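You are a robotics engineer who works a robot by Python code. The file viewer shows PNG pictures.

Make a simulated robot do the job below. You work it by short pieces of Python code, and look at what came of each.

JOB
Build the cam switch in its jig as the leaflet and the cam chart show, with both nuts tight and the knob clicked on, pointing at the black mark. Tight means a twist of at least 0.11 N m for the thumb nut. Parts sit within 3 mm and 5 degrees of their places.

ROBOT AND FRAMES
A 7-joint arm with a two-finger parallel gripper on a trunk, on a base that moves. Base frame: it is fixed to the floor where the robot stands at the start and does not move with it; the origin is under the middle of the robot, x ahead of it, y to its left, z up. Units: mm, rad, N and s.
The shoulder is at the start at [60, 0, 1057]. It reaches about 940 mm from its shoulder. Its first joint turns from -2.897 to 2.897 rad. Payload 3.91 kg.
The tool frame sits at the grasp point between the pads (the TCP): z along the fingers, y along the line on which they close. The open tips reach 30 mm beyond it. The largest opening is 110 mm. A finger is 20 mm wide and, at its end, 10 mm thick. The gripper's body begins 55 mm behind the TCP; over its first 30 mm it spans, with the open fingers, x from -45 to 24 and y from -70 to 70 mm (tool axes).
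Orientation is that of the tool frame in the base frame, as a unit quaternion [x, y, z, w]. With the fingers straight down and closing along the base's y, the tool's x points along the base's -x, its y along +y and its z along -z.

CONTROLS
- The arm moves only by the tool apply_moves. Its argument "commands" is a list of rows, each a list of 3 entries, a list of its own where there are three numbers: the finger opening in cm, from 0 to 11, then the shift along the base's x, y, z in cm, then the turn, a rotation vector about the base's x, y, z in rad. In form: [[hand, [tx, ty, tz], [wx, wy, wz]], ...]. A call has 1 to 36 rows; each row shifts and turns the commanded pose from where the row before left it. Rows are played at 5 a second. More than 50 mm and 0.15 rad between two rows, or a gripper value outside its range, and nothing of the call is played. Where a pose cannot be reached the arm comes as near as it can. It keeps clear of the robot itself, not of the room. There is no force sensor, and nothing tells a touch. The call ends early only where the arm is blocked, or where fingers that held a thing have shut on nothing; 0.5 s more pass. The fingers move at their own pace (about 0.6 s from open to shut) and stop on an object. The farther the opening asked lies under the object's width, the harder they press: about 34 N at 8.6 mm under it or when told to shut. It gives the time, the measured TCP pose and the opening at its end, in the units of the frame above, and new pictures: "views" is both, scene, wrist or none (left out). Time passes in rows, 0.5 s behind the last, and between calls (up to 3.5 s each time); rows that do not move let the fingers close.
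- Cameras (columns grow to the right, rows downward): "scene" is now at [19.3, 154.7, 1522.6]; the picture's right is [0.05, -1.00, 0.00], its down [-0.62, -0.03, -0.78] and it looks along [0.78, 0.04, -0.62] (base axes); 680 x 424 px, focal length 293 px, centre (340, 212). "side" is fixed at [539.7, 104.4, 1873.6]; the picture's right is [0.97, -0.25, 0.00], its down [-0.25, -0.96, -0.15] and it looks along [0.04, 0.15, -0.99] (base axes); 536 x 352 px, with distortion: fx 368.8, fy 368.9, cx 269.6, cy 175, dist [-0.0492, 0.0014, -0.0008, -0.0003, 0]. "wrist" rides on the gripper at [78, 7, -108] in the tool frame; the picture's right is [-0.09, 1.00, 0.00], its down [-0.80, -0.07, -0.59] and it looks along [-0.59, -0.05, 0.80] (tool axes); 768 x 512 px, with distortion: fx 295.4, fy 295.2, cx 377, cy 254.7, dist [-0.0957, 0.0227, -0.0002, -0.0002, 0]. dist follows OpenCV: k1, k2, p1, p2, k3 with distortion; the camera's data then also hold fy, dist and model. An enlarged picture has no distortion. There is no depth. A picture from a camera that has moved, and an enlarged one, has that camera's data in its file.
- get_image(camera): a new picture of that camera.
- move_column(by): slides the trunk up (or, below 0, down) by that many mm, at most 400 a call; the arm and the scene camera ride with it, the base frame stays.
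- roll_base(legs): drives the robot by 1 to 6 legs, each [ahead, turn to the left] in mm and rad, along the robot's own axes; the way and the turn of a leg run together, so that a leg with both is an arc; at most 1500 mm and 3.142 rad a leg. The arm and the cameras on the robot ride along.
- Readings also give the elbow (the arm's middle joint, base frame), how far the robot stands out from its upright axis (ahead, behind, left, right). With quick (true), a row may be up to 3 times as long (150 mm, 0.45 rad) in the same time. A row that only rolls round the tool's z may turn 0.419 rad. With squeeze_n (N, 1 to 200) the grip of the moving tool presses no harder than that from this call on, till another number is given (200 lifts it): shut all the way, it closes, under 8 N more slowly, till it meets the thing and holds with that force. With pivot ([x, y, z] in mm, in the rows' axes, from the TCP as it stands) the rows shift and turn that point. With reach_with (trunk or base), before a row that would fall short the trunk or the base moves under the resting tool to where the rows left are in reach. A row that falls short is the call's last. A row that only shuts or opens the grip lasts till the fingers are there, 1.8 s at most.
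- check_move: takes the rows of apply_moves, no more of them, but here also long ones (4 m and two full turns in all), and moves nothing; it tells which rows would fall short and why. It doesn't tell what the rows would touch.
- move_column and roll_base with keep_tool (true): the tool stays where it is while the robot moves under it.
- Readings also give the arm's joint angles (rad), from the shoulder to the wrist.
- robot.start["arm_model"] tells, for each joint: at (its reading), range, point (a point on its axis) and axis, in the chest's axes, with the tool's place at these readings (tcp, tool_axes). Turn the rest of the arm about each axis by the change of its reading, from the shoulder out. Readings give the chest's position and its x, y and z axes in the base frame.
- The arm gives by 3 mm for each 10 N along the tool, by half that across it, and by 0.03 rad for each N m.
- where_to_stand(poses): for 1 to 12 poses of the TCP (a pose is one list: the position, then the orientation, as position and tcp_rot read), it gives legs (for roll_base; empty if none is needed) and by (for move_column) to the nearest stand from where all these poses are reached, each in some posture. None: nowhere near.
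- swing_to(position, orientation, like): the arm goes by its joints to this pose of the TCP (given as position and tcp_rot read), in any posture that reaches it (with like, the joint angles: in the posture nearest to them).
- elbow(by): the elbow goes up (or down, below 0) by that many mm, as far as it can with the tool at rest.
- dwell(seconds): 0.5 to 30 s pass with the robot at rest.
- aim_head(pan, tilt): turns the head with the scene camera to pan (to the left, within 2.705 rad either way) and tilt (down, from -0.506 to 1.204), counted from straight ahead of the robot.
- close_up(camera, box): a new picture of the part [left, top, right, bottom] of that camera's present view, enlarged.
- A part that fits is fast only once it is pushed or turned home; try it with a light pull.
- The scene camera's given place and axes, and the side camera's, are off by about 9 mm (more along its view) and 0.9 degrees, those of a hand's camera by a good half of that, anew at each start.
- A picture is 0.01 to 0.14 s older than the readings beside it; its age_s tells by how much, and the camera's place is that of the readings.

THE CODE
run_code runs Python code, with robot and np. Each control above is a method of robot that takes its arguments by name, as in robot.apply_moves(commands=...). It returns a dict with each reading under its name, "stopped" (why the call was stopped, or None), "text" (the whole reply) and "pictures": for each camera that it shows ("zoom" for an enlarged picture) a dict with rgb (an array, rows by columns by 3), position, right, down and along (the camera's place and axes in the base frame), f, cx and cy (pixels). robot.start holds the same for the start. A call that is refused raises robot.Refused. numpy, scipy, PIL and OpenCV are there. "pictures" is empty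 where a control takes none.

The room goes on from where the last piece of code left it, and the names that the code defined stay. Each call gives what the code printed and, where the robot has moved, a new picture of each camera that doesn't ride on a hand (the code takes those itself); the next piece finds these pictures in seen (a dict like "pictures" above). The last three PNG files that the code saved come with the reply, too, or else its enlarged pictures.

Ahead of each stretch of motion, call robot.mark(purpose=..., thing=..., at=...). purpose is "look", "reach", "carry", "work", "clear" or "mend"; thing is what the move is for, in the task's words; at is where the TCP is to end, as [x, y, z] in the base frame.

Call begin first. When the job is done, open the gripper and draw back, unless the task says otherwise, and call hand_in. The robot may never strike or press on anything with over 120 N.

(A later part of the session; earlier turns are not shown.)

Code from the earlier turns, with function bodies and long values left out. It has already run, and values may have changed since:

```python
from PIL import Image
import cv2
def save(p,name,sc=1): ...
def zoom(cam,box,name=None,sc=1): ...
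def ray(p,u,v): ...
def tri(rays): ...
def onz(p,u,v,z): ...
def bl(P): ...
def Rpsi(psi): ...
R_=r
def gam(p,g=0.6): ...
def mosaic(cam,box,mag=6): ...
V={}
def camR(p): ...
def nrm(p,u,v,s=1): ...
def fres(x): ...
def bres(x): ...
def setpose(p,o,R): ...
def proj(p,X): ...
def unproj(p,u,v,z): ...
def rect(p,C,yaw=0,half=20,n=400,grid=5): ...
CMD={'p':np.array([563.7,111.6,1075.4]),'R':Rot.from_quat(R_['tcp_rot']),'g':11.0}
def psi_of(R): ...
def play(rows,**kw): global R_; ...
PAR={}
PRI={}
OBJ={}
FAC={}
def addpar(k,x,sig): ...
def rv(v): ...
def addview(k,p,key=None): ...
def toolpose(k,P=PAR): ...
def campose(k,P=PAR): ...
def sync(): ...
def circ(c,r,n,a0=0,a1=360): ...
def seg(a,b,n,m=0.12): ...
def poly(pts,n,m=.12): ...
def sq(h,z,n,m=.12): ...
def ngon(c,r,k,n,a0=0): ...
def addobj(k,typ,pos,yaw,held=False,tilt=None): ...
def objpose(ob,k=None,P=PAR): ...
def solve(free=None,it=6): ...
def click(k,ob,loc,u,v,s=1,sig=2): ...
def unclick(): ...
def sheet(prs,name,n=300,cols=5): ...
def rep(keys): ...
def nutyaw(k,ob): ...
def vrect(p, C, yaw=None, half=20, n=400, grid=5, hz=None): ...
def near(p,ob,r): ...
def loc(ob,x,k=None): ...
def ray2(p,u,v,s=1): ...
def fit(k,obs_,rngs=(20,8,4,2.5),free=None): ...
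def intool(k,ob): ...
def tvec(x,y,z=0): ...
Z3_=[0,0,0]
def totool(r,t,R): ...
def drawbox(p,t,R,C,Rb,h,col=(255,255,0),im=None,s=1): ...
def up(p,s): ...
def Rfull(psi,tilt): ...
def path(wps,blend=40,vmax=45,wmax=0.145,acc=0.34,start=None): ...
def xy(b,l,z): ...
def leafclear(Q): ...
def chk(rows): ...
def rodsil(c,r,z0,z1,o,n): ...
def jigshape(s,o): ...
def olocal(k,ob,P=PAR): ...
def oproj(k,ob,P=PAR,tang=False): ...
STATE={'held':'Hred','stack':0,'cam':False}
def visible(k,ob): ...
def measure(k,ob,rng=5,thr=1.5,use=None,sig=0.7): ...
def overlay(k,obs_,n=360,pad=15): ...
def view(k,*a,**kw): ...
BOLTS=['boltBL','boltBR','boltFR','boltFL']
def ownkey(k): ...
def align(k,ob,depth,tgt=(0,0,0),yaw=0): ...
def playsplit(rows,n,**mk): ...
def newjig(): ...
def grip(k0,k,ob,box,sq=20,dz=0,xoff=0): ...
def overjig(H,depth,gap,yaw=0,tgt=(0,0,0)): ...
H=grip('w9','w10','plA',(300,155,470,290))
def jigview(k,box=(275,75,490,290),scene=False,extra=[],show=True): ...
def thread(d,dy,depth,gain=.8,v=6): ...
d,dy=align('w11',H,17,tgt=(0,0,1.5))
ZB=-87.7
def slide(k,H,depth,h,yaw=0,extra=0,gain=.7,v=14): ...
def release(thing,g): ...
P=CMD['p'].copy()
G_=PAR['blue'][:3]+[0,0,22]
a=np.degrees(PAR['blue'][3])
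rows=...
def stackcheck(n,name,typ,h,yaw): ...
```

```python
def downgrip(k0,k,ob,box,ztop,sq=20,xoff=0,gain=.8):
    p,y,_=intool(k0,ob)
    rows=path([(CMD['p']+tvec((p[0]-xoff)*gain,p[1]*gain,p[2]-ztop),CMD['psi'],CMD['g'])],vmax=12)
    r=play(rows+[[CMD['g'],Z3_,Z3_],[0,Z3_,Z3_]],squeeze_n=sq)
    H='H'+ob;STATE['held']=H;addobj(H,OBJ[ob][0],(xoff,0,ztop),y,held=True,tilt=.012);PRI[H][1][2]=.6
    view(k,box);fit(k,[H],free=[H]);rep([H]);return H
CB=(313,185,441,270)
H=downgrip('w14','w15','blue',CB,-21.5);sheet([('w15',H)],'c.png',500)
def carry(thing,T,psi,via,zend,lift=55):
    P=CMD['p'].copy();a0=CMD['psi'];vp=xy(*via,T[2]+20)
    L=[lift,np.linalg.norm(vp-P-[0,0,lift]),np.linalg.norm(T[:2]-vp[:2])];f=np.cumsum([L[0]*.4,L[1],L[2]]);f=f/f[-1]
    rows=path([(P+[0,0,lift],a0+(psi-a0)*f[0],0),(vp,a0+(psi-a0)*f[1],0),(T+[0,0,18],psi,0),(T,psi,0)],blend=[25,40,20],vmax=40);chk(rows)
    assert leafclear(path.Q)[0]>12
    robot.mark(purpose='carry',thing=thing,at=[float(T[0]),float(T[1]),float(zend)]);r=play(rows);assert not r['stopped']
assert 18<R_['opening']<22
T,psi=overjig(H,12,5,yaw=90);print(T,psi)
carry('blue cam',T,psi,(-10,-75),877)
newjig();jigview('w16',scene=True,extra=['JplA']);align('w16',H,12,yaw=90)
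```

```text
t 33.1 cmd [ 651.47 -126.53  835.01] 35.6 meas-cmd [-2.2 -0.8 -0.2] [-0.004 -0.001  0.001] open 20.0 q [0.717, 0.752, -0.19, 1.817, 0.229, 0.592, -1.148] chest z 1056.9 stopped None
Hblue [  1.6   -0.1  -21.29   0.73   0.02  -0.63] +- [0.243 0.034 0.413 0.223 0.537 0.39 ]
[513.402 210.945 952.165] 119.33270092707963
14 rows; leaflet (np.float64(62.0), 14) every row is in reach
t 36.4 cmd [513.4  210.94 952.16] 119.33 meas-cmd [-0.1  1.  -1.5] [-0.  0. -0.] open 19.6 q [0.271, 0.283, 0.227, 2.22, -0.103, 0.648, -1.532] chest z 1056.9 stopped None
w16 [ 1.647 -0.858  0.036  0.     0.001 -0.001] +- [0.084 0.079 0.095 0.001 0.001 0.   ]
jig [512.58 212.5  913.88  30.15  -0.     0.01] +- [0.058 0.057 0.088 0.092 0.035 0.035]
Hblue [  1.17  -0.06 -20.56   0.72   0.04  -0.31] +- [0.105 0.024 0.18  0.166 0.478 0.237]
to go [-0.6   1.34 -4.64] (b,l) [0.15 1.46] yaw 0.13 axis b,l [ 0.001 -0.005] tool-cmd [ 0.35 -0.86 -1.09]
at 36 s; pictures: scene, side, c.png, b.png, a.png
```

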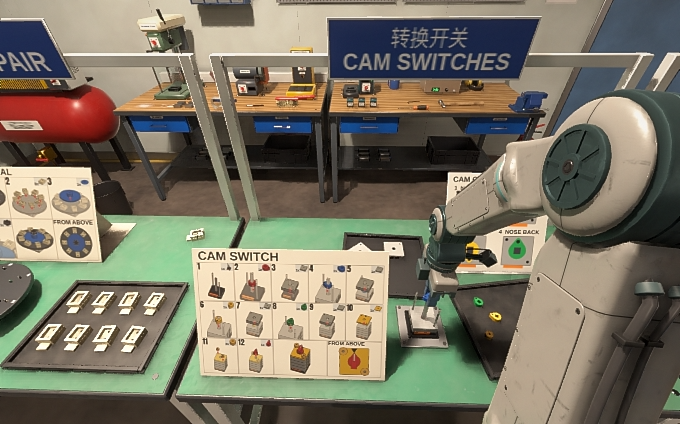

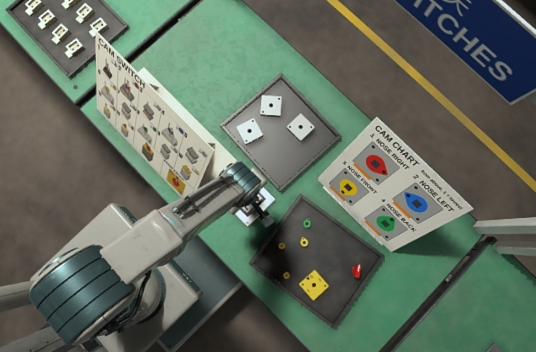

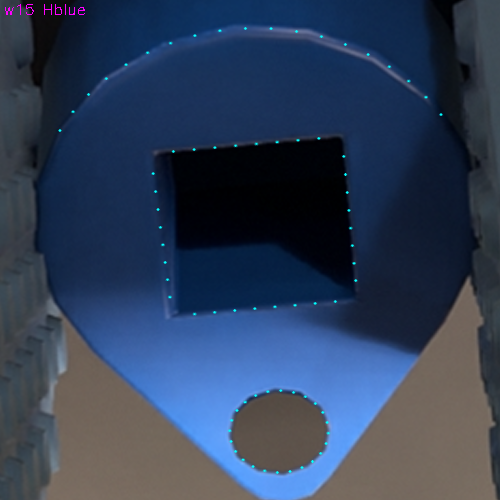

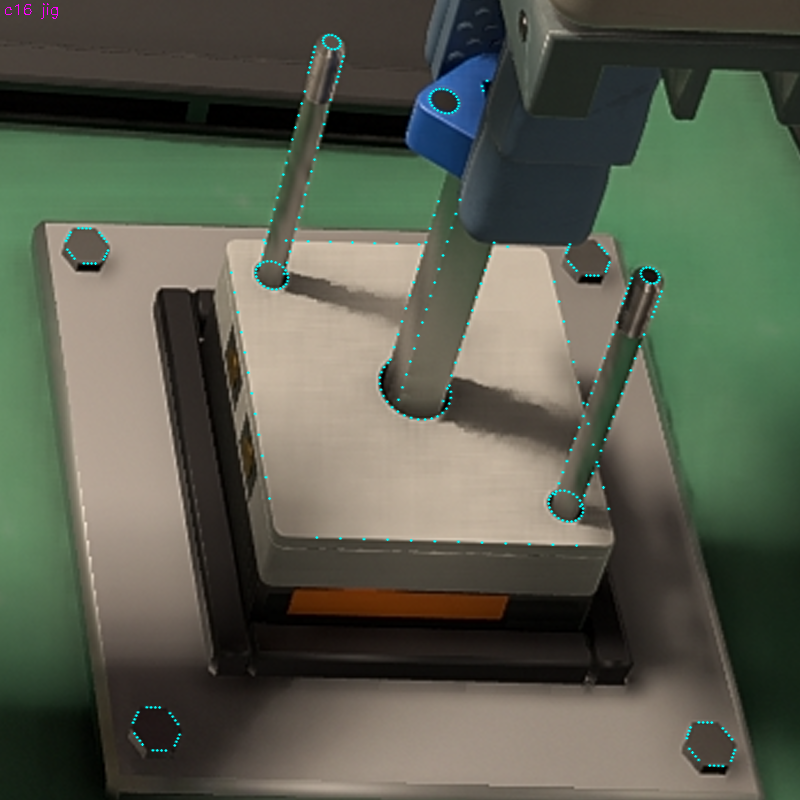

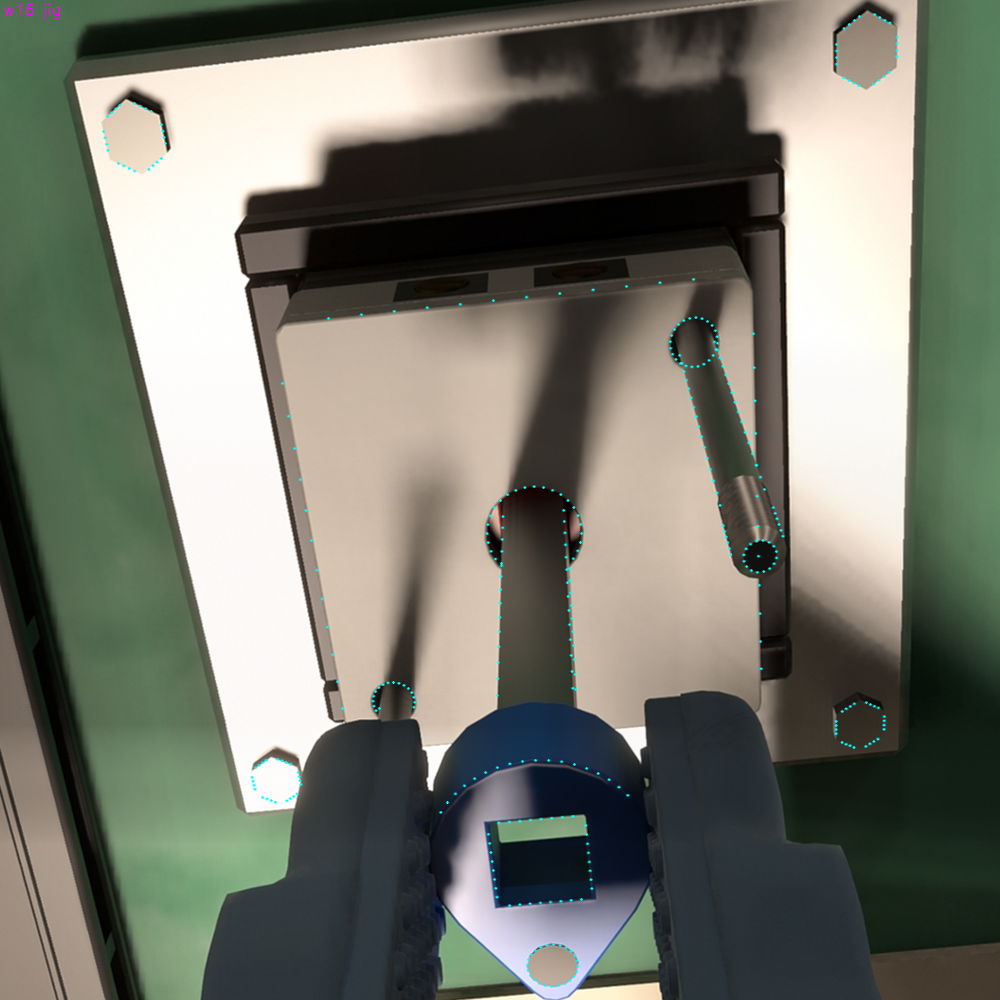

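```python
d,dy=align('w16',H,12,yaw=90)
play(path([(CMD['p']+np.r_[d[:2]*.85,d[2]+1.5],CMD['psi']+dy,0)],vmax=5))
newjig();jigview('w17',extra=['JplA'],show=False);d,dy=align('w17',H,12,yaw=90)
if np.linalg.norm(d[:2])<.9:
    thread(d,dy,14,gain=.6);newjig();jigview('w18',extra=['JplA']);align('w18',H,12,yaw=90)
```

```text
to go [-0.6   1.34 -4.64] (b,l) [0.15 1.46] yaw 0.13 axis b,l [ 0.001 -0.005] tool-cmd [ 0.35 -0.86 -1.09]
t 37.1 cmd [512.89 212.08 949.03] 119.47 meas-cmd [-0.5  0.5 -0.4] [-0.     0.    -0.005] open 19.6 q [0.265, 0.288, 0.227, 2.225, -0.106, 0.639, -1.524] chest z 1056.9 stopped None
w17 [ 0.65  -1.194  0.056 -0.001  0.     0.001] +- [0.085 0.092 0.094 0.001 0.001 0.   ]
jig [512.57 212.56 913.87  30.17  -0.01   0.02] +- [0.065 0.077 0.099 0.101 0.037 0.036]
Hblue [  1.18  -0.06 -20.57   0.73   0.07  -0.4 ] +- [0.086 0.02  0.146 0.138 0.433 0.199]
to go [ 0.58  0.15 -1.73] (b,l) [ 0.57 -0.16] yaw 0.19 axis b,l [ 0.001 -0.005] tool-cmd [-0.34 -0.75 -0.86]
t 38.6 cmd [513.24 212.17 933.3 ] 119.58 meas-cmd [-1.   0.1  0.2] [-0.     0.    -0.007] open 19.6 q [0.225, 0.319, 0.182, 2.232, -0.101, 0.595, -1.531] chest z 1056.7 stopped None
w18 [ 0.188 -0.551 -0.096 -0.001  0.    -0.   ] +- [0.086 0.096 0.14  0.001 0.001 0.001]
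jig [512.48 212.7  913.86  30.93   0.     0.03] +- [0.078 0.096 0.099 0.12  0.038 0.036]
Hblue [  1.18  -0.07 -20.57   0.77   0.25  -0.41] +- [0.084 0.018 0.144 0.122 0.399 0.181]
to go [ 0.16 -0.84 13.26] (b,l) [-0.28 -0.81] yaw 0.99 axis b,l [ 0.004 -0.006] tool-cmd [-0.34  0.3  -0.13]
at 39 s; pictures: scene, side, a.png
```

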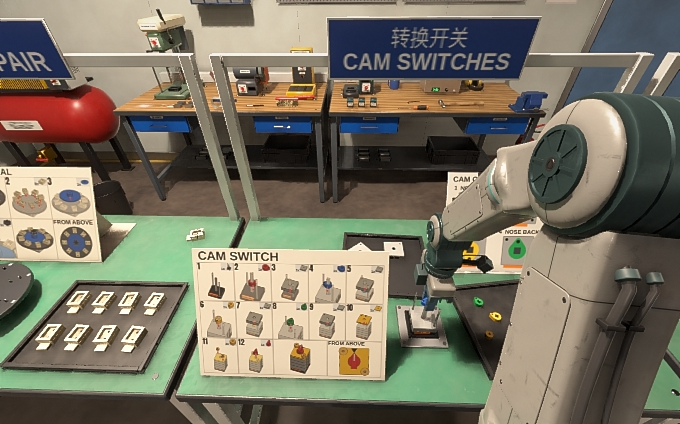

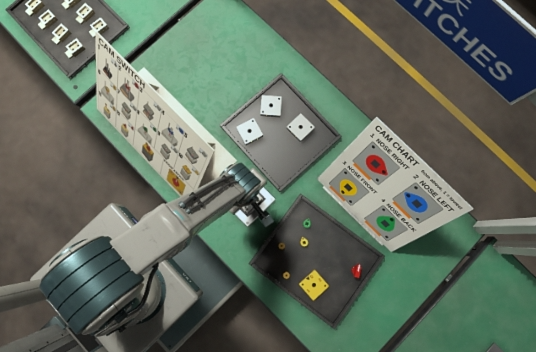

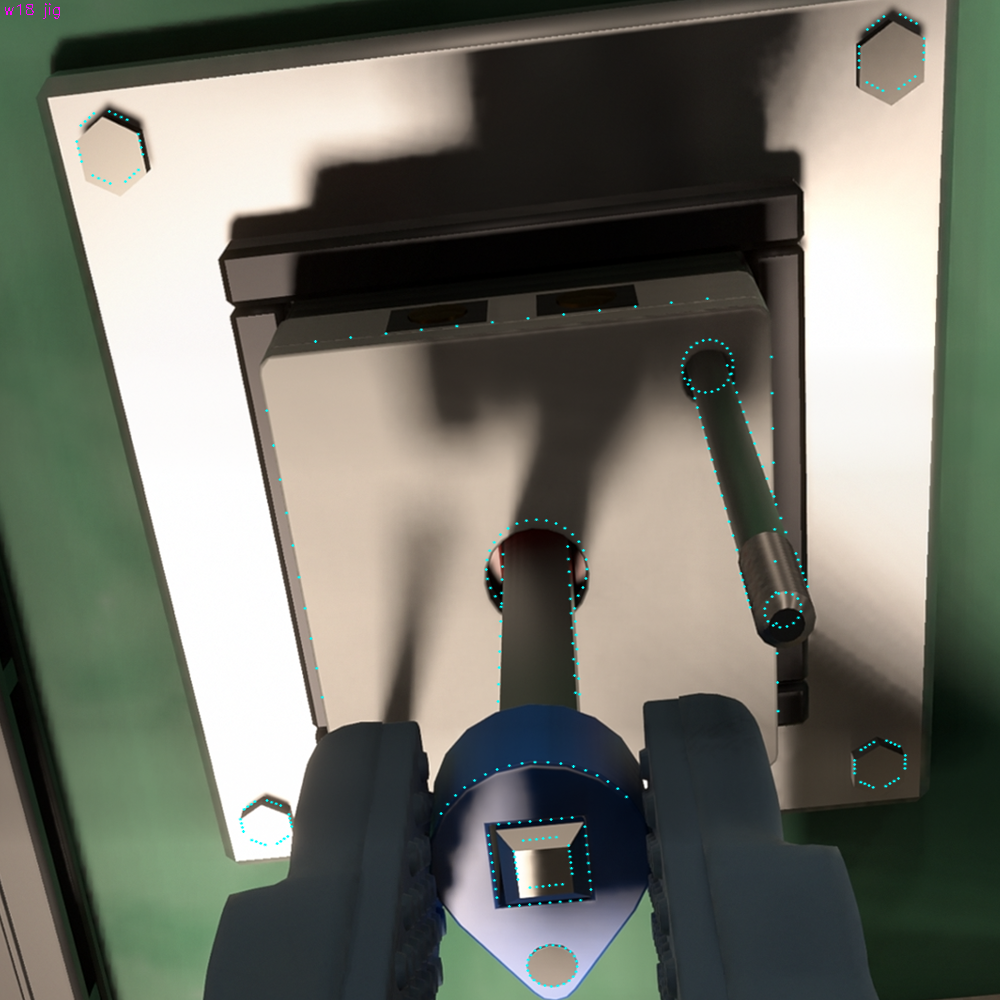

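```python
def coarse(k,obs_,free,R=36):
    p=V[k];I=cv2.GaussianBlur(p['rgb'].astype(np.float32),(0,0),1.5)
    gx=cv2.Sobel(I,cv2.CV_32F,1,0)/8;gy=cv2.Sobel(I,cv2.CV_32F,0,1)/8;Hh,Ww=I.shape[:2]
    S=np.zeros((2*R+1,2*R+1));keep={}
    for o in obs_:
        FAC.pop((k,o),None);uv,d=oproj(k,o,tang=True);ok=visible(k,o)&(uv>R+1).all(1)&(uv<[Ww-R-2,Hh-R-2]).all(1);keep[o]=(uv,ok)
        for (u,v),t in zip(uv[ok].round().astype(int),d[ok]):
            g=np.linalg.norm(gx[v-R:v+R+1,u-R:u+R+1]*t[1]-gy[v-R:v+R+1,u-R:u+R+1]*t[0],axis=2);S+=g/(g+5)
    j=np.unravel_index(S.argmax(),S.shape);sh=np.array([j[1]-R,j[0]-R])
    for o,(uv,ok) in keep.items():
        FAC['click',k,o]=([p['key'],o],(lambda o,uv,ok:lambda P:((oproj(k,o,P)-uv-sh)[ok]/8).ravel())(o,uv,ok),False)
    solve(free,it=3);unclick();return sh
def quality(k,obs_): return {o:(int((np.abs(FAC[k,o][1](PAR))<1.5).sum()),int(visible(k,o).sum())) for o in obs_}
def jigfit(k,extra):
    H=[STATE['held']] if STATE['held'] else [];O=['jig']+BOLTS+extra
    print('shift',coarse(k,O,[k]))
    fit(k,O+H,rngs=(6,4),free=[k]+H);fit(k,O+H,rngs=(5,3,2.5),free=[k,'jig']+H+extra);print(quality(k,O+H))
def loosen(ob):
    for k in [k for k in FAC if isinstance(k,tuple) and k[1]==ob and k[0]!='z']: del FAC[k]
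    PRI[ob]=(PAR[ob].copy(),np.array([.3,.3,.1,.008,.002,.002]))
def jigview(k,box=(275,75,490,290),scene=False,extra=[],show=True):
    newjig();[loosen(o) for o in extra]
    view(k,box);H=[STATE['held']] if STATE['held'] else []
    jigfit(k,extra)
    if scene:
        c='c'+k[1:];view(c,(365,270,478,350),'scene','c1',k);ownkey(c);fit(c,['jig']+BOLTS+H+extra,rngs=(4,2.5),free=[c,k,'jig']+H+extra)
        if show: sheet([(c,['jig']+H+BOLTS+extra)],'b.png',600)
    rep([k,'jig']+H+extra)
    if show: sheet([(k,['jig']+H+BOLTS+extra)],'a.png',800)
PAR['jig'][:4]=[512.57,212.56,913.87,np.radians(30.17)];newjig();PAR['w18'][:]=0;loosen('JplA');jigfit('w18',['JplA']);rep(['w18','jig',H,'JplA']);sheet([('w18',['jig',H,'JplA']+BOLTS)],'a.png',800);align('w18',H,12,yaw=90)
```

```text
shift [ 0 17]
{'jig': (130, 134), 'boltBL': (11, 23), 'boltBR': (23, 24), 'boltFR': (24, 24), 'boltFL': (18, 24), 'JplA': (47, 83), 'Hblue': (48, 74)}
w18 [ 0.733 -1.47  -0.375 -0.001  0.     0.001] +- [0.096 0.102 0.084 0.001 0.001 0.   ]
jig [512.56 212.58 913.87  30.21  -0.01   0.02] +- [0.084 0.095 0.087 0.082 0.037 0.036]
Hblue [  1.18  -0.07 -20.57   0.77   0.25  -0.41] +- [0.084 0.018 0.144 0.122 0.399 0.181]
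JplA [512.82 212.26 843.21  30.11   0.05   0.06] +- [0.054 0.056 0.094 0.104 0.113 0.112]
to go [-0.3  -0.03 13.55] (b,l) [-0.28  0.12] yaw 0.21 axis b,l [ 0.004 -0.006] tool-cmd [ 0.2  -0.62 -0.41]
at 39 s; pictures: a.png
```

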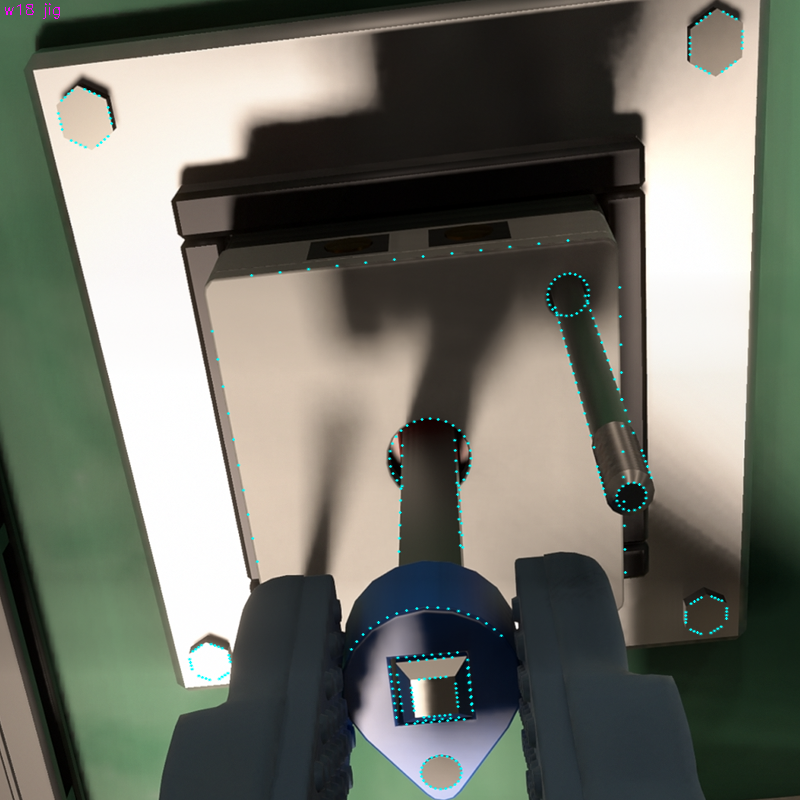

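```python
slide('w18',H,12,17,yaw=90)
jigview('w19',box=(255,90,510,290),extra=['JplA']);align('w19',H,12,tgt=(0,0,ZB+17),yaw=90)
view('sP',(215,68,345,195),'side','s')
def foot(k,ob,psi,g,xoff=0,half=70,n=490,z=None):
    C=PAR[ob][:3].copy()
    if z: C[2]=z
    im=rect(V[k],C,psi,half,n,10);s=n/2/half
    for sg in(1,-1): cv2.rectangle(im,(int(n/2+(xoff-10)*s),int(n/2-sg*g/2*s)),(int(n/2+(xoff+10)*s),int(n/2-sg*(g/2+10)*s)),(255,0,255),1)
    return im
Image.fromarray(np.hstack([foot('sP','plB',120,74),foot('sP','plC',-18.8,70),foot('sP','plD',14,74)])).save('b.png')
```

```text
to go [ -0.32  -0.04 -57.15] (b,l) [-0.3   0.13] yaw 0.21 axis b,l [ 0.004 -0.006] tool-cmd [ 0.2  -0.62 -0.41]
leaflet (np.float64(52.2), 5)
t 40.5 cmd [513.01 212.14 876.15] 119.73 meas-cmd [-0.7 -0.  -1.5] [-0.001 -0.002  0.   ] open 19.6 q [0.194, 0.456, 0.148, 2.26, -0.155, 0.435, -1.489] chest z 1056.7 stopped None
shift [ 7 13]
{'jig': (88, 94), 'boltBL': (0, 0), 'boltBR': (24, 24), 'boltFR': (16, 24), 'boltFL': (8, 24), 'JplA': (26, 52), 'Hblue': (24, 38)}
w19 [ 0.831 -1.167  0.528  0.001  0.001  0.   ] +- [0.061 0.059 0.075 0.001 0.001 0.   ]
jig [512.26 212.33 913.85  30.32  -0.02   0.03] +- [0.084 0.095 0.093 0.102 0.037 0.037]
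Hblue [  1.18  -0.08 -20.58   0.82   0.21  -0.47] +- [0.084 0.017 0.143 0.117 0.381 0.177]
JplA [512.52 212.23 843.25  29.94   0.05   0.05] +- [0.059 0.058 0.089 0.108 0.111 0.11 ]
to go [ 0.18 -0.16  0.1 ] (b,l) [ 0.07 -0.23] yaw -0.29 axis b,l [ 0.004 -0.006] tool-cmd [-0.38 -0.74 -0.52]
at 40 s; pictures: scene, side, a.png, b.png
```

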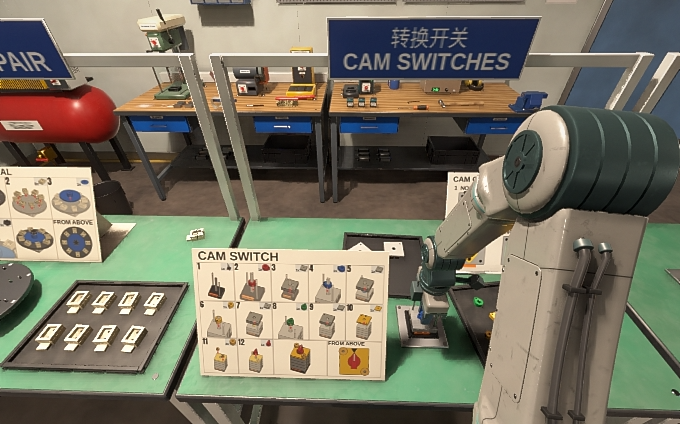

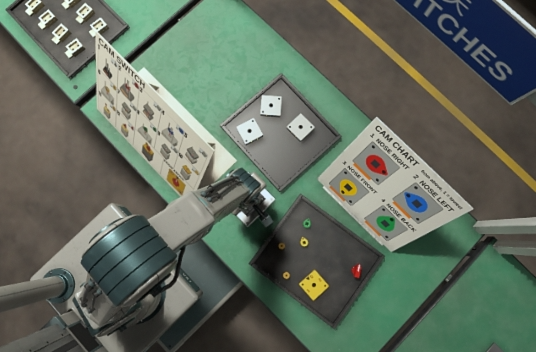

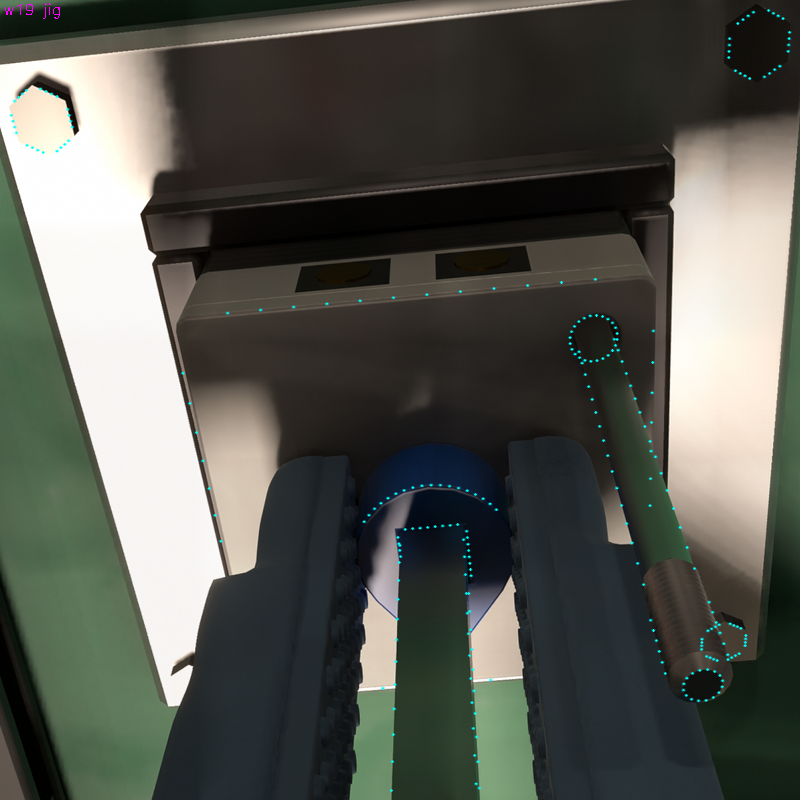

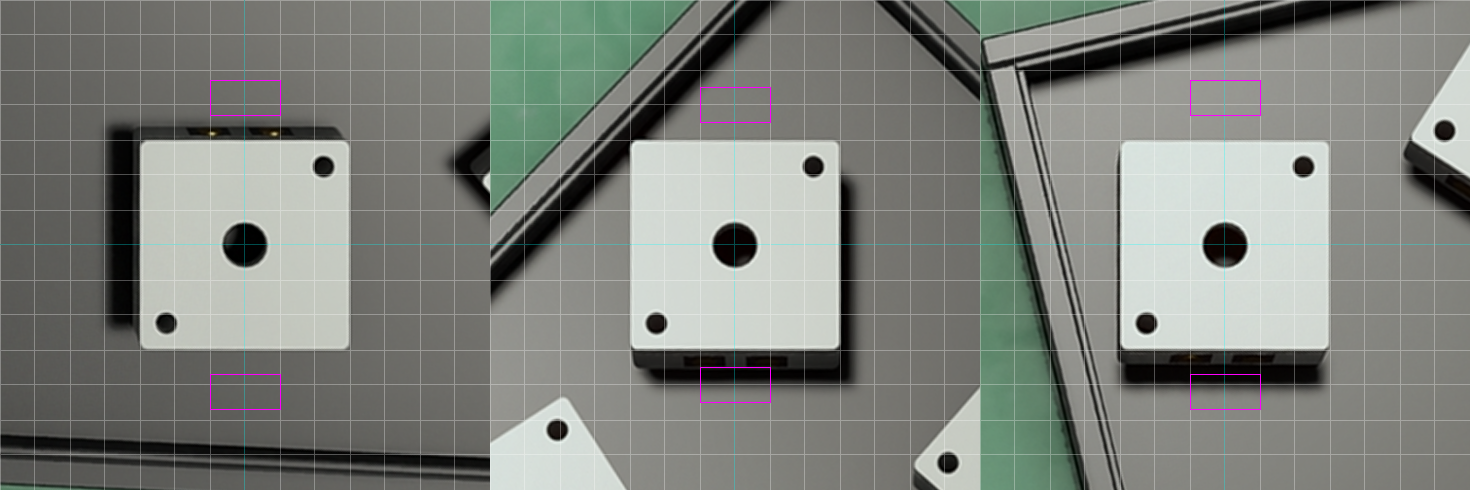

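```python
release('blue cam',3.0);STATE.update(cam=True)
def reach(thing,G_,a,g,via,hover=0,gvia=None,zup=975):
    P=CMD['p'].copy();a0=CMD['psi'];vp=xy(*via,zup);E=G_+[0,0,hover]
    f=np.linalg.norm(vp[:2]-P[:2]);f=f/(f+np.linalg.norm(G_+[0,0,60]-vp))
    rows=path([(np.r_[P[:2],zup],a0,CMD['g']),(vp,a0+(a-a0)*f,gvia or CMD['g']+(g-CMD['g'])*f),(G_+[0,0,60],a,g),(E,a,g)],blend=[22,40,30],vmax=40);chk(rows)
    assert leafclear(path.Q)[0]>12
    robot.mark(purpose='reach',thing=thing,at=G_.tolist());r=play(rows);assert not r['stopped']
def flip(ob): 
    for k in [k for k in FAC if isinstance(k,tuple) and k[1]==ob and k[0]!='z']: del FAC[k]
    PAR[ob][3]+=np.pi;loosen(ob)
flip('plB');rep(['plB'])
reach('second contact plate',PAR['plB'][:3]+[0,0,18.5],np.degrees(PAR['plB'][3]),7.2,(90,14))
def pickview(k,ob,box,extra=[]):
    view(k,box);print(coarse(k,[ob]+extra,[k]));fit(k,[ob]+extra,rngs=(6,4,2.5),free=[k,ob]);print(quality(k,[ob]),intool(k,ob),'tool-cmd',toolpose(k)[0]-CMD['p']);Image.fromarray(overlay(k,ob,700,120)).save('a.png')
PB=(280,150,480,290)
pickview('w20','plB',PB);stackcheck(20,'Jblue','cam',29,90)
```

```text
t 41.0 cmd [513.01 212.14 876.15] 119.73 meas-cmd [-0.7  0.1 -1.6] [-0.001 -0.002  0.   ] open 30.0 q [0.192, 0.456, 0.148, 2.26, -0.155, 0.433, -1.489] chest z 1056.7 stopped None
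plB [716.16 379.86 819.21 119.93  -0.     0.  ] +- [0.307 0.276 0.341 0.186 0.057 0.057]
13 rows; leaflet (np.float64(52.2), 1) every row is in reach
t 44.0 cmd [716.16 379.86 837.71] 119.93 meas-cmd [-2.7 -0.1 -2.1] [-0.002 -0.004 -0.003] open 71.8 q [0.065, 1.011, 0.176, 1.239, -0.192, 0.906, -1.422] chest z 1056.7 stopped None
[-2  4]
{'plB': (106, 128)} (array([ -0.324,  -2.474, -17.468]), np.float64(0.1364878987761482), array([ 0.123, -0.153])) tool-cmd [-2.408 -0.722 -1.059]
Jblue [512.31 212.33 854.96 119.63   0.03   0.05] +- [0.164 0.095 0.306 0.912 0.541 0.542]
jig [512.34 212.25 913.87  30.05  -0.     0.02] +- [0.082 0.081 0.092 0.17  0.038 0.039]
height over base 28.786647973133043
at 44 s; pictures: scene, side, a.png, c.png
```

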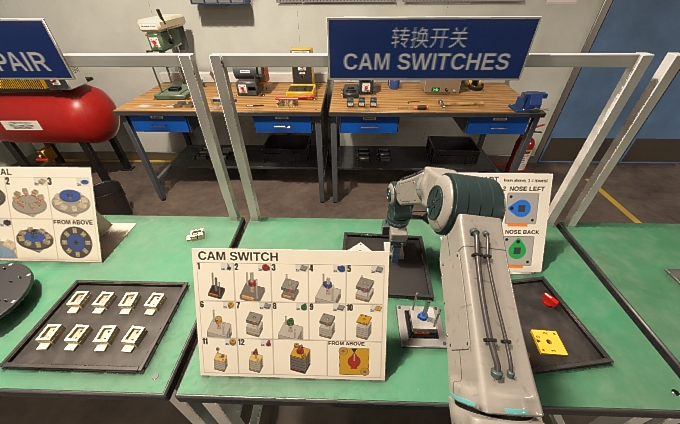

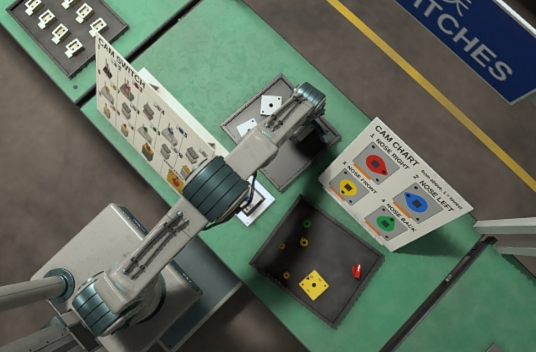

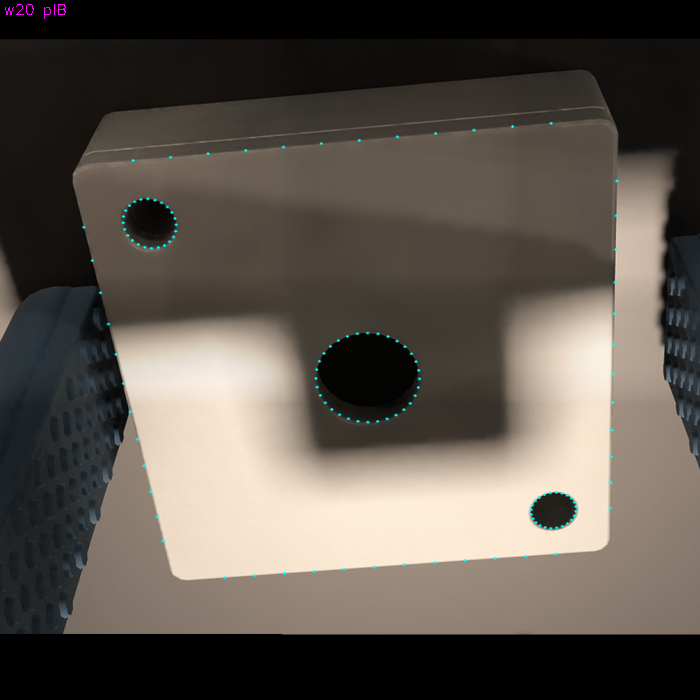

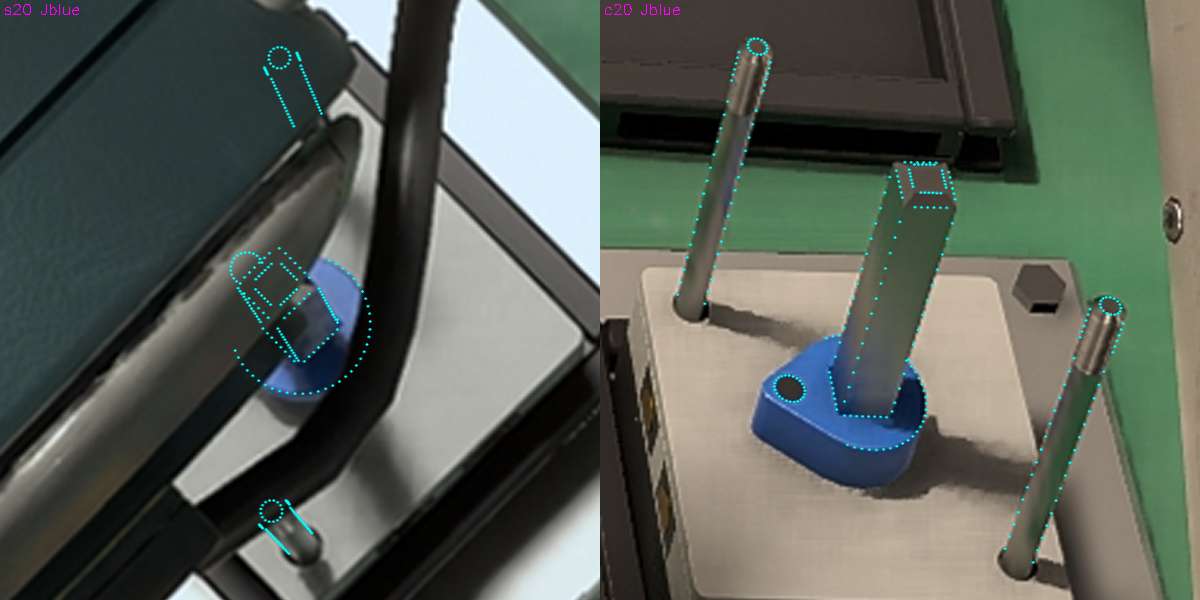

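```python
def heldfit(k,H,box):
    view(k,box);print(coarse(k,[H],[H]));fit(k,[H],rngs=(6,4,2.5),free=[H]);rep([H]);print(quality(k,[H]));sheet([(k,H)],'c.png',450)
def grip(k0,k,ob,box,sq=20,dz=0,xoff=0):
    p,y,_=intool(k0,ob)
    play([[CMD['g'],tvec(p[0]-xoff,p[1],dz)/10*np.array([.8,.8,1]),Z3_],[0,Z3_,Z3_]],squeeze_n=sq)
    H='H'+ob;STATE['held']=H;addobj(H,OBJ[ob][0],(xoff,0,p[2]-dz),y,held=True,tilt=.012);PRI[H][1][2]=.6
    heldfit(k,H,box);return H
H=grip('w20','w21','plB',(300,155,470,290));assert 57<R_['opening']<62
T,psi=overjig(H,17,5,tgt=(0,0,1.5));print(T,psi)
carry('second contact plate',T,psi,(90,10),878)
jigview('w22',scene=True,extra=['JplA']);align('w22',H,17,tgt=(0,0,1.5))
```

```text
t 45.1 cmd [718.01 380.62 837.71] 119.93 meas-cmd [-2.2  0.4 -0.7] [-0.002 -0.004 -0.003] open 59.8 q [0.065, 1.014, 0.176, 1.23, -0.192, 0.913, -1.424] chest z 1056.7 stopped None
[0 0]
HplB [  0.2   -0.03 -17.86   0.     0.06  -0.1 ] +- [0.061 0.022 0.109 0.07  0.161 0.109]
{'HplB': (104, 116)}
[512.148 212.172 955.226] 30.046941948875237
14 rows; leaflet (np.float64(44.7), 12) every row is in reach
t 48.3 cmd [512.15 212.17 955.23] 30.05 meas-cmd [-2.8 -0.5 -0.9] [-0.001  0.004 -0.002] open 59.7 q [-0.103, 0.271, -0.185, 2.222, 0.082, 0.656, -0.143] chest z 1056.6 stopped None
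shift [ 7 -3]
{'jig': (24, 27), 'boltBL': (0, 0), 'boltBR': (0, 0), 'boltFR': (22, 24), 'boltFL': (22, 24), 'JplA': (24, 45), 'HplB': (101, 116)}
w22 [ 0.604 -0.519 -0.393 -0.    -0.001  0.   ] +- [0.143 0.112 0.159 0.001 0.001 0.001]
jig [512.23 212.33 913.88  30.21  -0.01   0.02] +- [0.354 0.088 0.1   0.314 0.038 0.04 ]
HplB [  0.23  -0.03 -17.91   0.04   0.13  -0.14] +- [0.043 0.016 0.076 0.047 0.106 0.076]
JplA [512.3  212.18 843.26  29.84   0.05   0.04] +- [0.069 0.07  0.095 0.116 0.111 0.112]
to go [ 1.34  0.43 -3.48] (b,l) [ 1.37 -0.3 ] yaw 0.16 axis b,l [ 0.    -0.002] tool-cmd [-1.4  -0.36 -1.46]
at 48 s; pictures: scene, side, c.png, b.png, a.png
```

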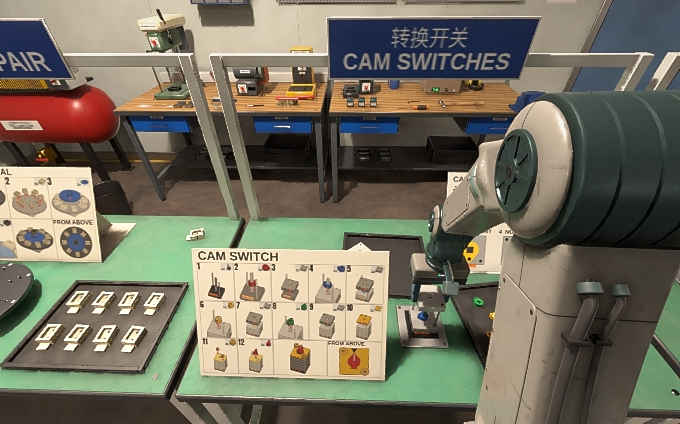

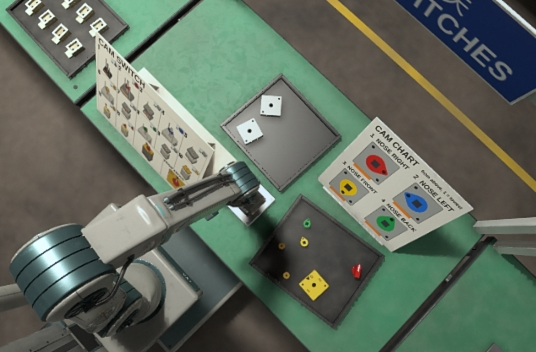

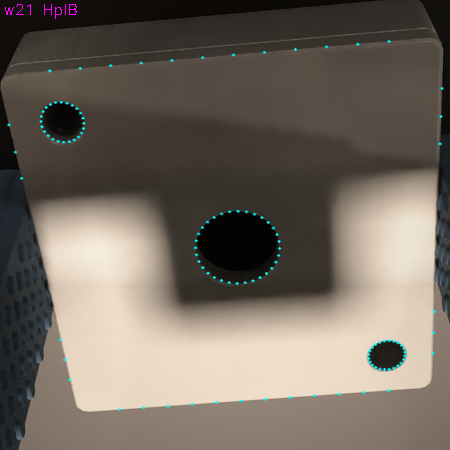

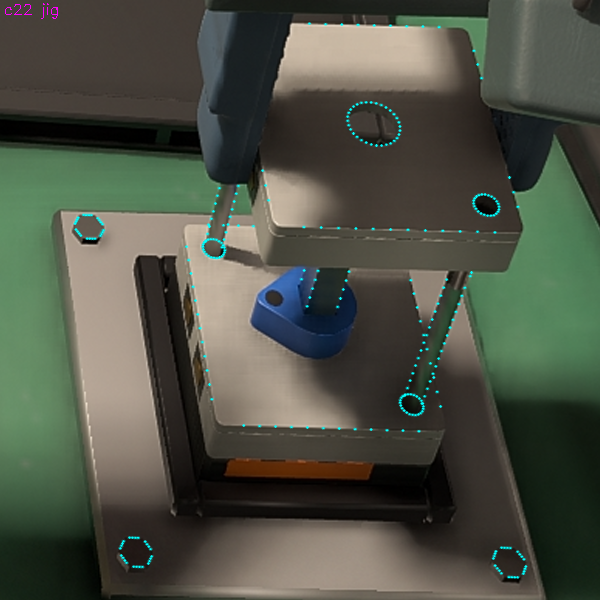

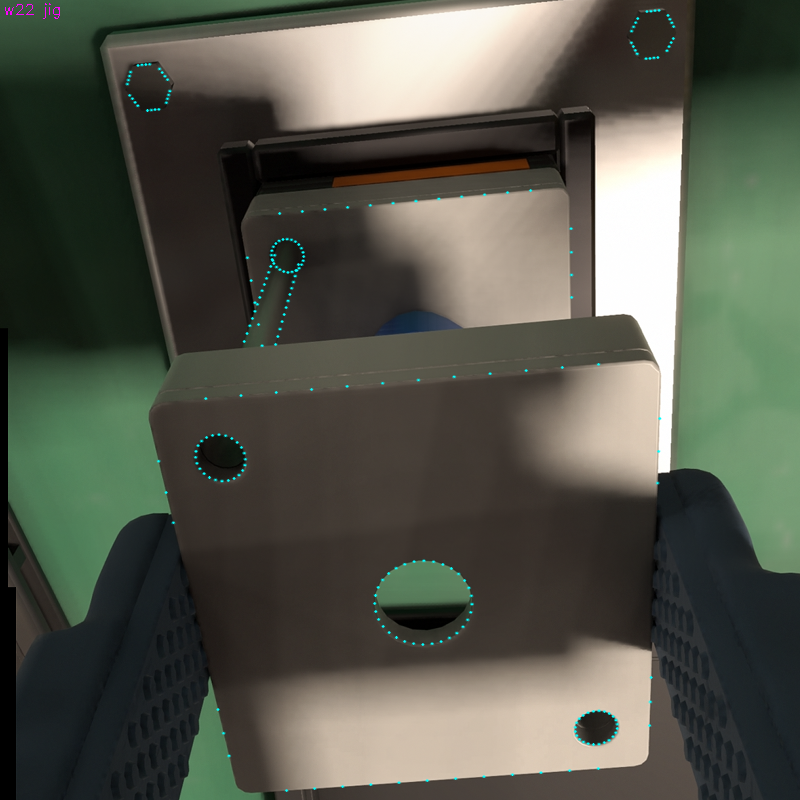

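```python
def thread(d,dy,depth,gain=.8,v=6):
    P=CMD['p']+np.r_[d[:2]*gain,0];a=CMD['psi']+dy*gain
    return play(path([(P+[0,0,min(-.5,d[2]+3)],a,0),(P+[0,0,d[2]-depth],a,0)],blend=1,vmax=v,acc=.22))
def slip(k,H):
    # pose of the held part from this picture alone, against the earlier one
    addobj('tmp',OBJ[H][0],PAR[H][:3],np.degrees(PAR[H][3]),held=True);PAR['tmp'][:]=PAR[H];V[k]['st']['held']='tmp'
    sh=coarse(k,['tmp'],['tmp']);V[k]['st']['held']=H;del PAR['tmp'];print('slip px',sh);return np.abs(sh).max()
d,dy=align('w22',H,17,tgt=(0,0,1.5));thread(d,dy,21)
jigview('w23',extra=['JplA']);d,dy=align('w23',H,17,tgt=(0,0,1.5))
if slip('w23',H)<=3 and d[2]>18.5:
    slide('w23',H,17,17);jigview('w24',box=(255,90,510,290),scene=True);align('w24',H,17,tgt=(0,0,ZB+17));slip('w24',H)
```

```text
to go [ 1.34  0.43 -3.48] (b,l) [ 1.37 -0.3 ] yaw 0.16 axis b,l [ 0.    -0.002] tool-cmd [-1.4  -0.36 -1.46]
t 50.1 cmd [513.22 212.52 930.75] 30.18 meas-cmd [-1.3  0.7 -0.1] [-0.     0.    -0.001] open 59.7 q [-0.091, 0.323, -0.175, 2.236, 0.099, 0.59, -0.162] chest z 1056.6 stopped None
shift [14  9]
{'jig': (61, 72), 'boltBL': (0, 0), 'boltBR': (0, 0), 'boltFR': (24, 24), 'boltFL': (21, 24), 'JplA': (24, 42), 'HplB': (86, 116)}
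w23 [-0.355 -1.499  0.195 -0.     0.    -0.   ] +- [0.127 0.105 0.109 0.001 0.001 0.001]
jig [512.21 212.37 913.86  30.21  -0.02   0.02] +- [0.119 0.088 0.089 0.071 0.036 0.04 ]
HplB [  0.22  -0.03 -17.91   0.04   0.11  -0.15] +- [0.035 0.013 0.061 0.038 0.088 0.062]
JplA [512.19 212.19 843.26  29.85   0.05   0.04] +- [0.075 0.075 0.099 0.13  0.114 0.114]
to go [ 0.33  0.35 19.44] (b,l) [0.47 0.13] yaw 0.04 axis b,l [-0.002 -0.002] tool-cmd [-1.55 -0.61  0.08]
slip px [0 0]
to go [  0.3    0.33 -52.76] (b,l) [0.43 0.13] yaw 0.04 axis b,l [-0.002 -0.002] tool-cmd [-1.55 -0.61  0.08]
leaflet (np.float64(47.7), 3)
t 51.9 cmd [513.43 212.75 877.99] 30.21 meas-cmd [ 0.9 -0.1  0.4] [-0.003  0.001 -0.001] open 59.7 q [-0.059, 0.45, -0.14, 2.257, 0.14, 0.443, -0.199] chest z 1056.7 stopped None
shift [ 1 13]
{'jig': (84, 98), 'boltBL': (0, 0), 'boltBR': (3, 3), 'boltFR': (23, 24), 'boltFL': (23, 24), 'HplB': (66, 106)}
w24 [-0.762 -0.488 -0.671  0.001  0.    -0.001] +- [0.074 0.054 0.09  0.001 0.001 0.   ]
jig [512.35 212.33 913.85  29.99  -0.02   0.02] +- [0.099 0.072 0.087 0.085 0.035 0.039]
HplB [  0.22  -0.03 -17.91   0.04   0.09  -0.15] +- [0.03  0.011 0.053 0.034 0.078 0.055]
to go [-0.37 -0.13  0.03] (b,l) [-0.39  0.07] yaw -0.2 axis b,l [-0.    -0.001] tool-cmd [-0.91 -0.39  0.05]
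slip px [0 0]
at 52 s; pictures: scene, side, b.png, a.png
```

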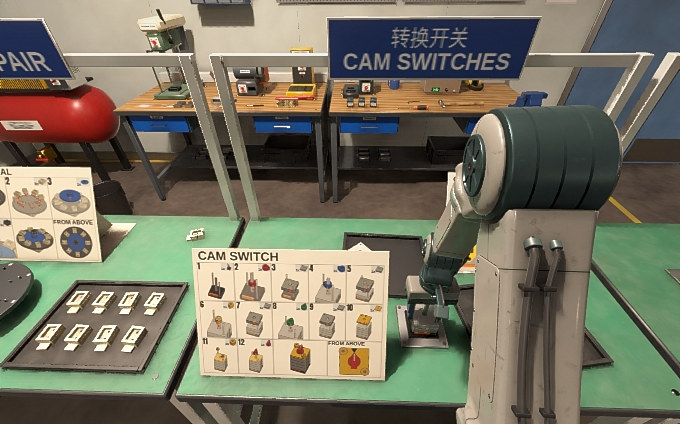

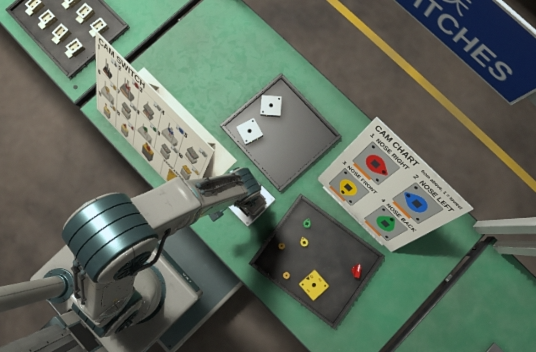

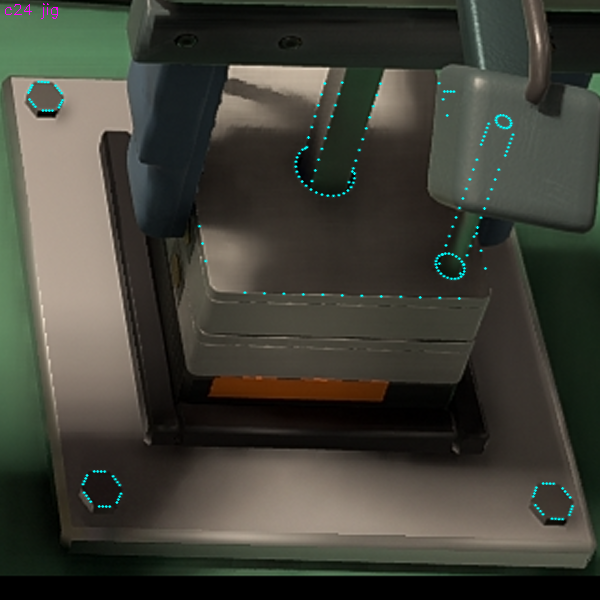

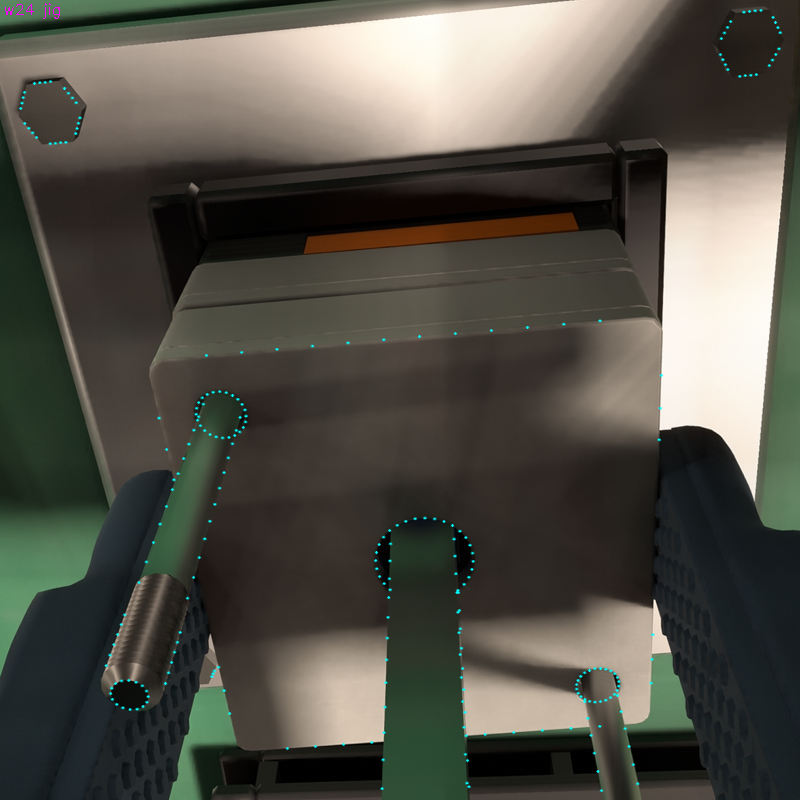

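```python
release('second contact plate',7.0);STATE.update(stack=34,cam=False);rep(['yellow'])
reach('yellow cam',PAR['yellow'][:3]+[0,0,22],np.degrees(PAR['yellow'][3])-180,3.3,(5,-85))
pickview('w25','yellow',(300,170,460,280));stackcheck(25,'JplB','plate',34,0)
```

```text
t 52.4 cmd [513.43 212.75 877.99] 30.21 meas-cmd [ 0.6 -0.3  0.3] [-0.003  0.001 -0.001] open 69.5 q [-0.059, 0.45, -0.14, 2.257, 0.14, 0.443, -0.199] chest z 1056.6 stopped None
yellow [637.67  51.54 814.35  93.35   0.01  -0.  ] +- [0.218 0.206 0.304 0.225 0.056 0.057]
20 rows; leaflet (np.float64(47.7), 1) every row is in reach
t 56.8 cmd [637.67  51.54 836.35] -86.65 meas-cmd [-1.5  1.2 -0. ] [-0.003  0.003  0.001] open 33.3 q [0.105, 0.74, -0.504, 1.974, 0.623, 0.586, 0.997] chest z 1056.2 stopped None
[-5  5]
{'yellow': (92, 92)} (array([  1.281,   1.031, -22.022]), np.float64(179.7666375563031), array([0.141, 0.108])) tool-cmd [-1.061  1.252  0.022]
JplB [512.27 212.17 860.26  30.14  -0.03  -0.02] +- [0.086 0.074 0.207 0.175 0.316 0.353]
jig [512.38 212.29 913.86  30.03  -0.     0.02] +- [0.063 0.068 0.091 0.148 0.039 0.039]
height over base 34.10601566223927
at 57 s; pictures: scene, side, a.png, c.png
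```

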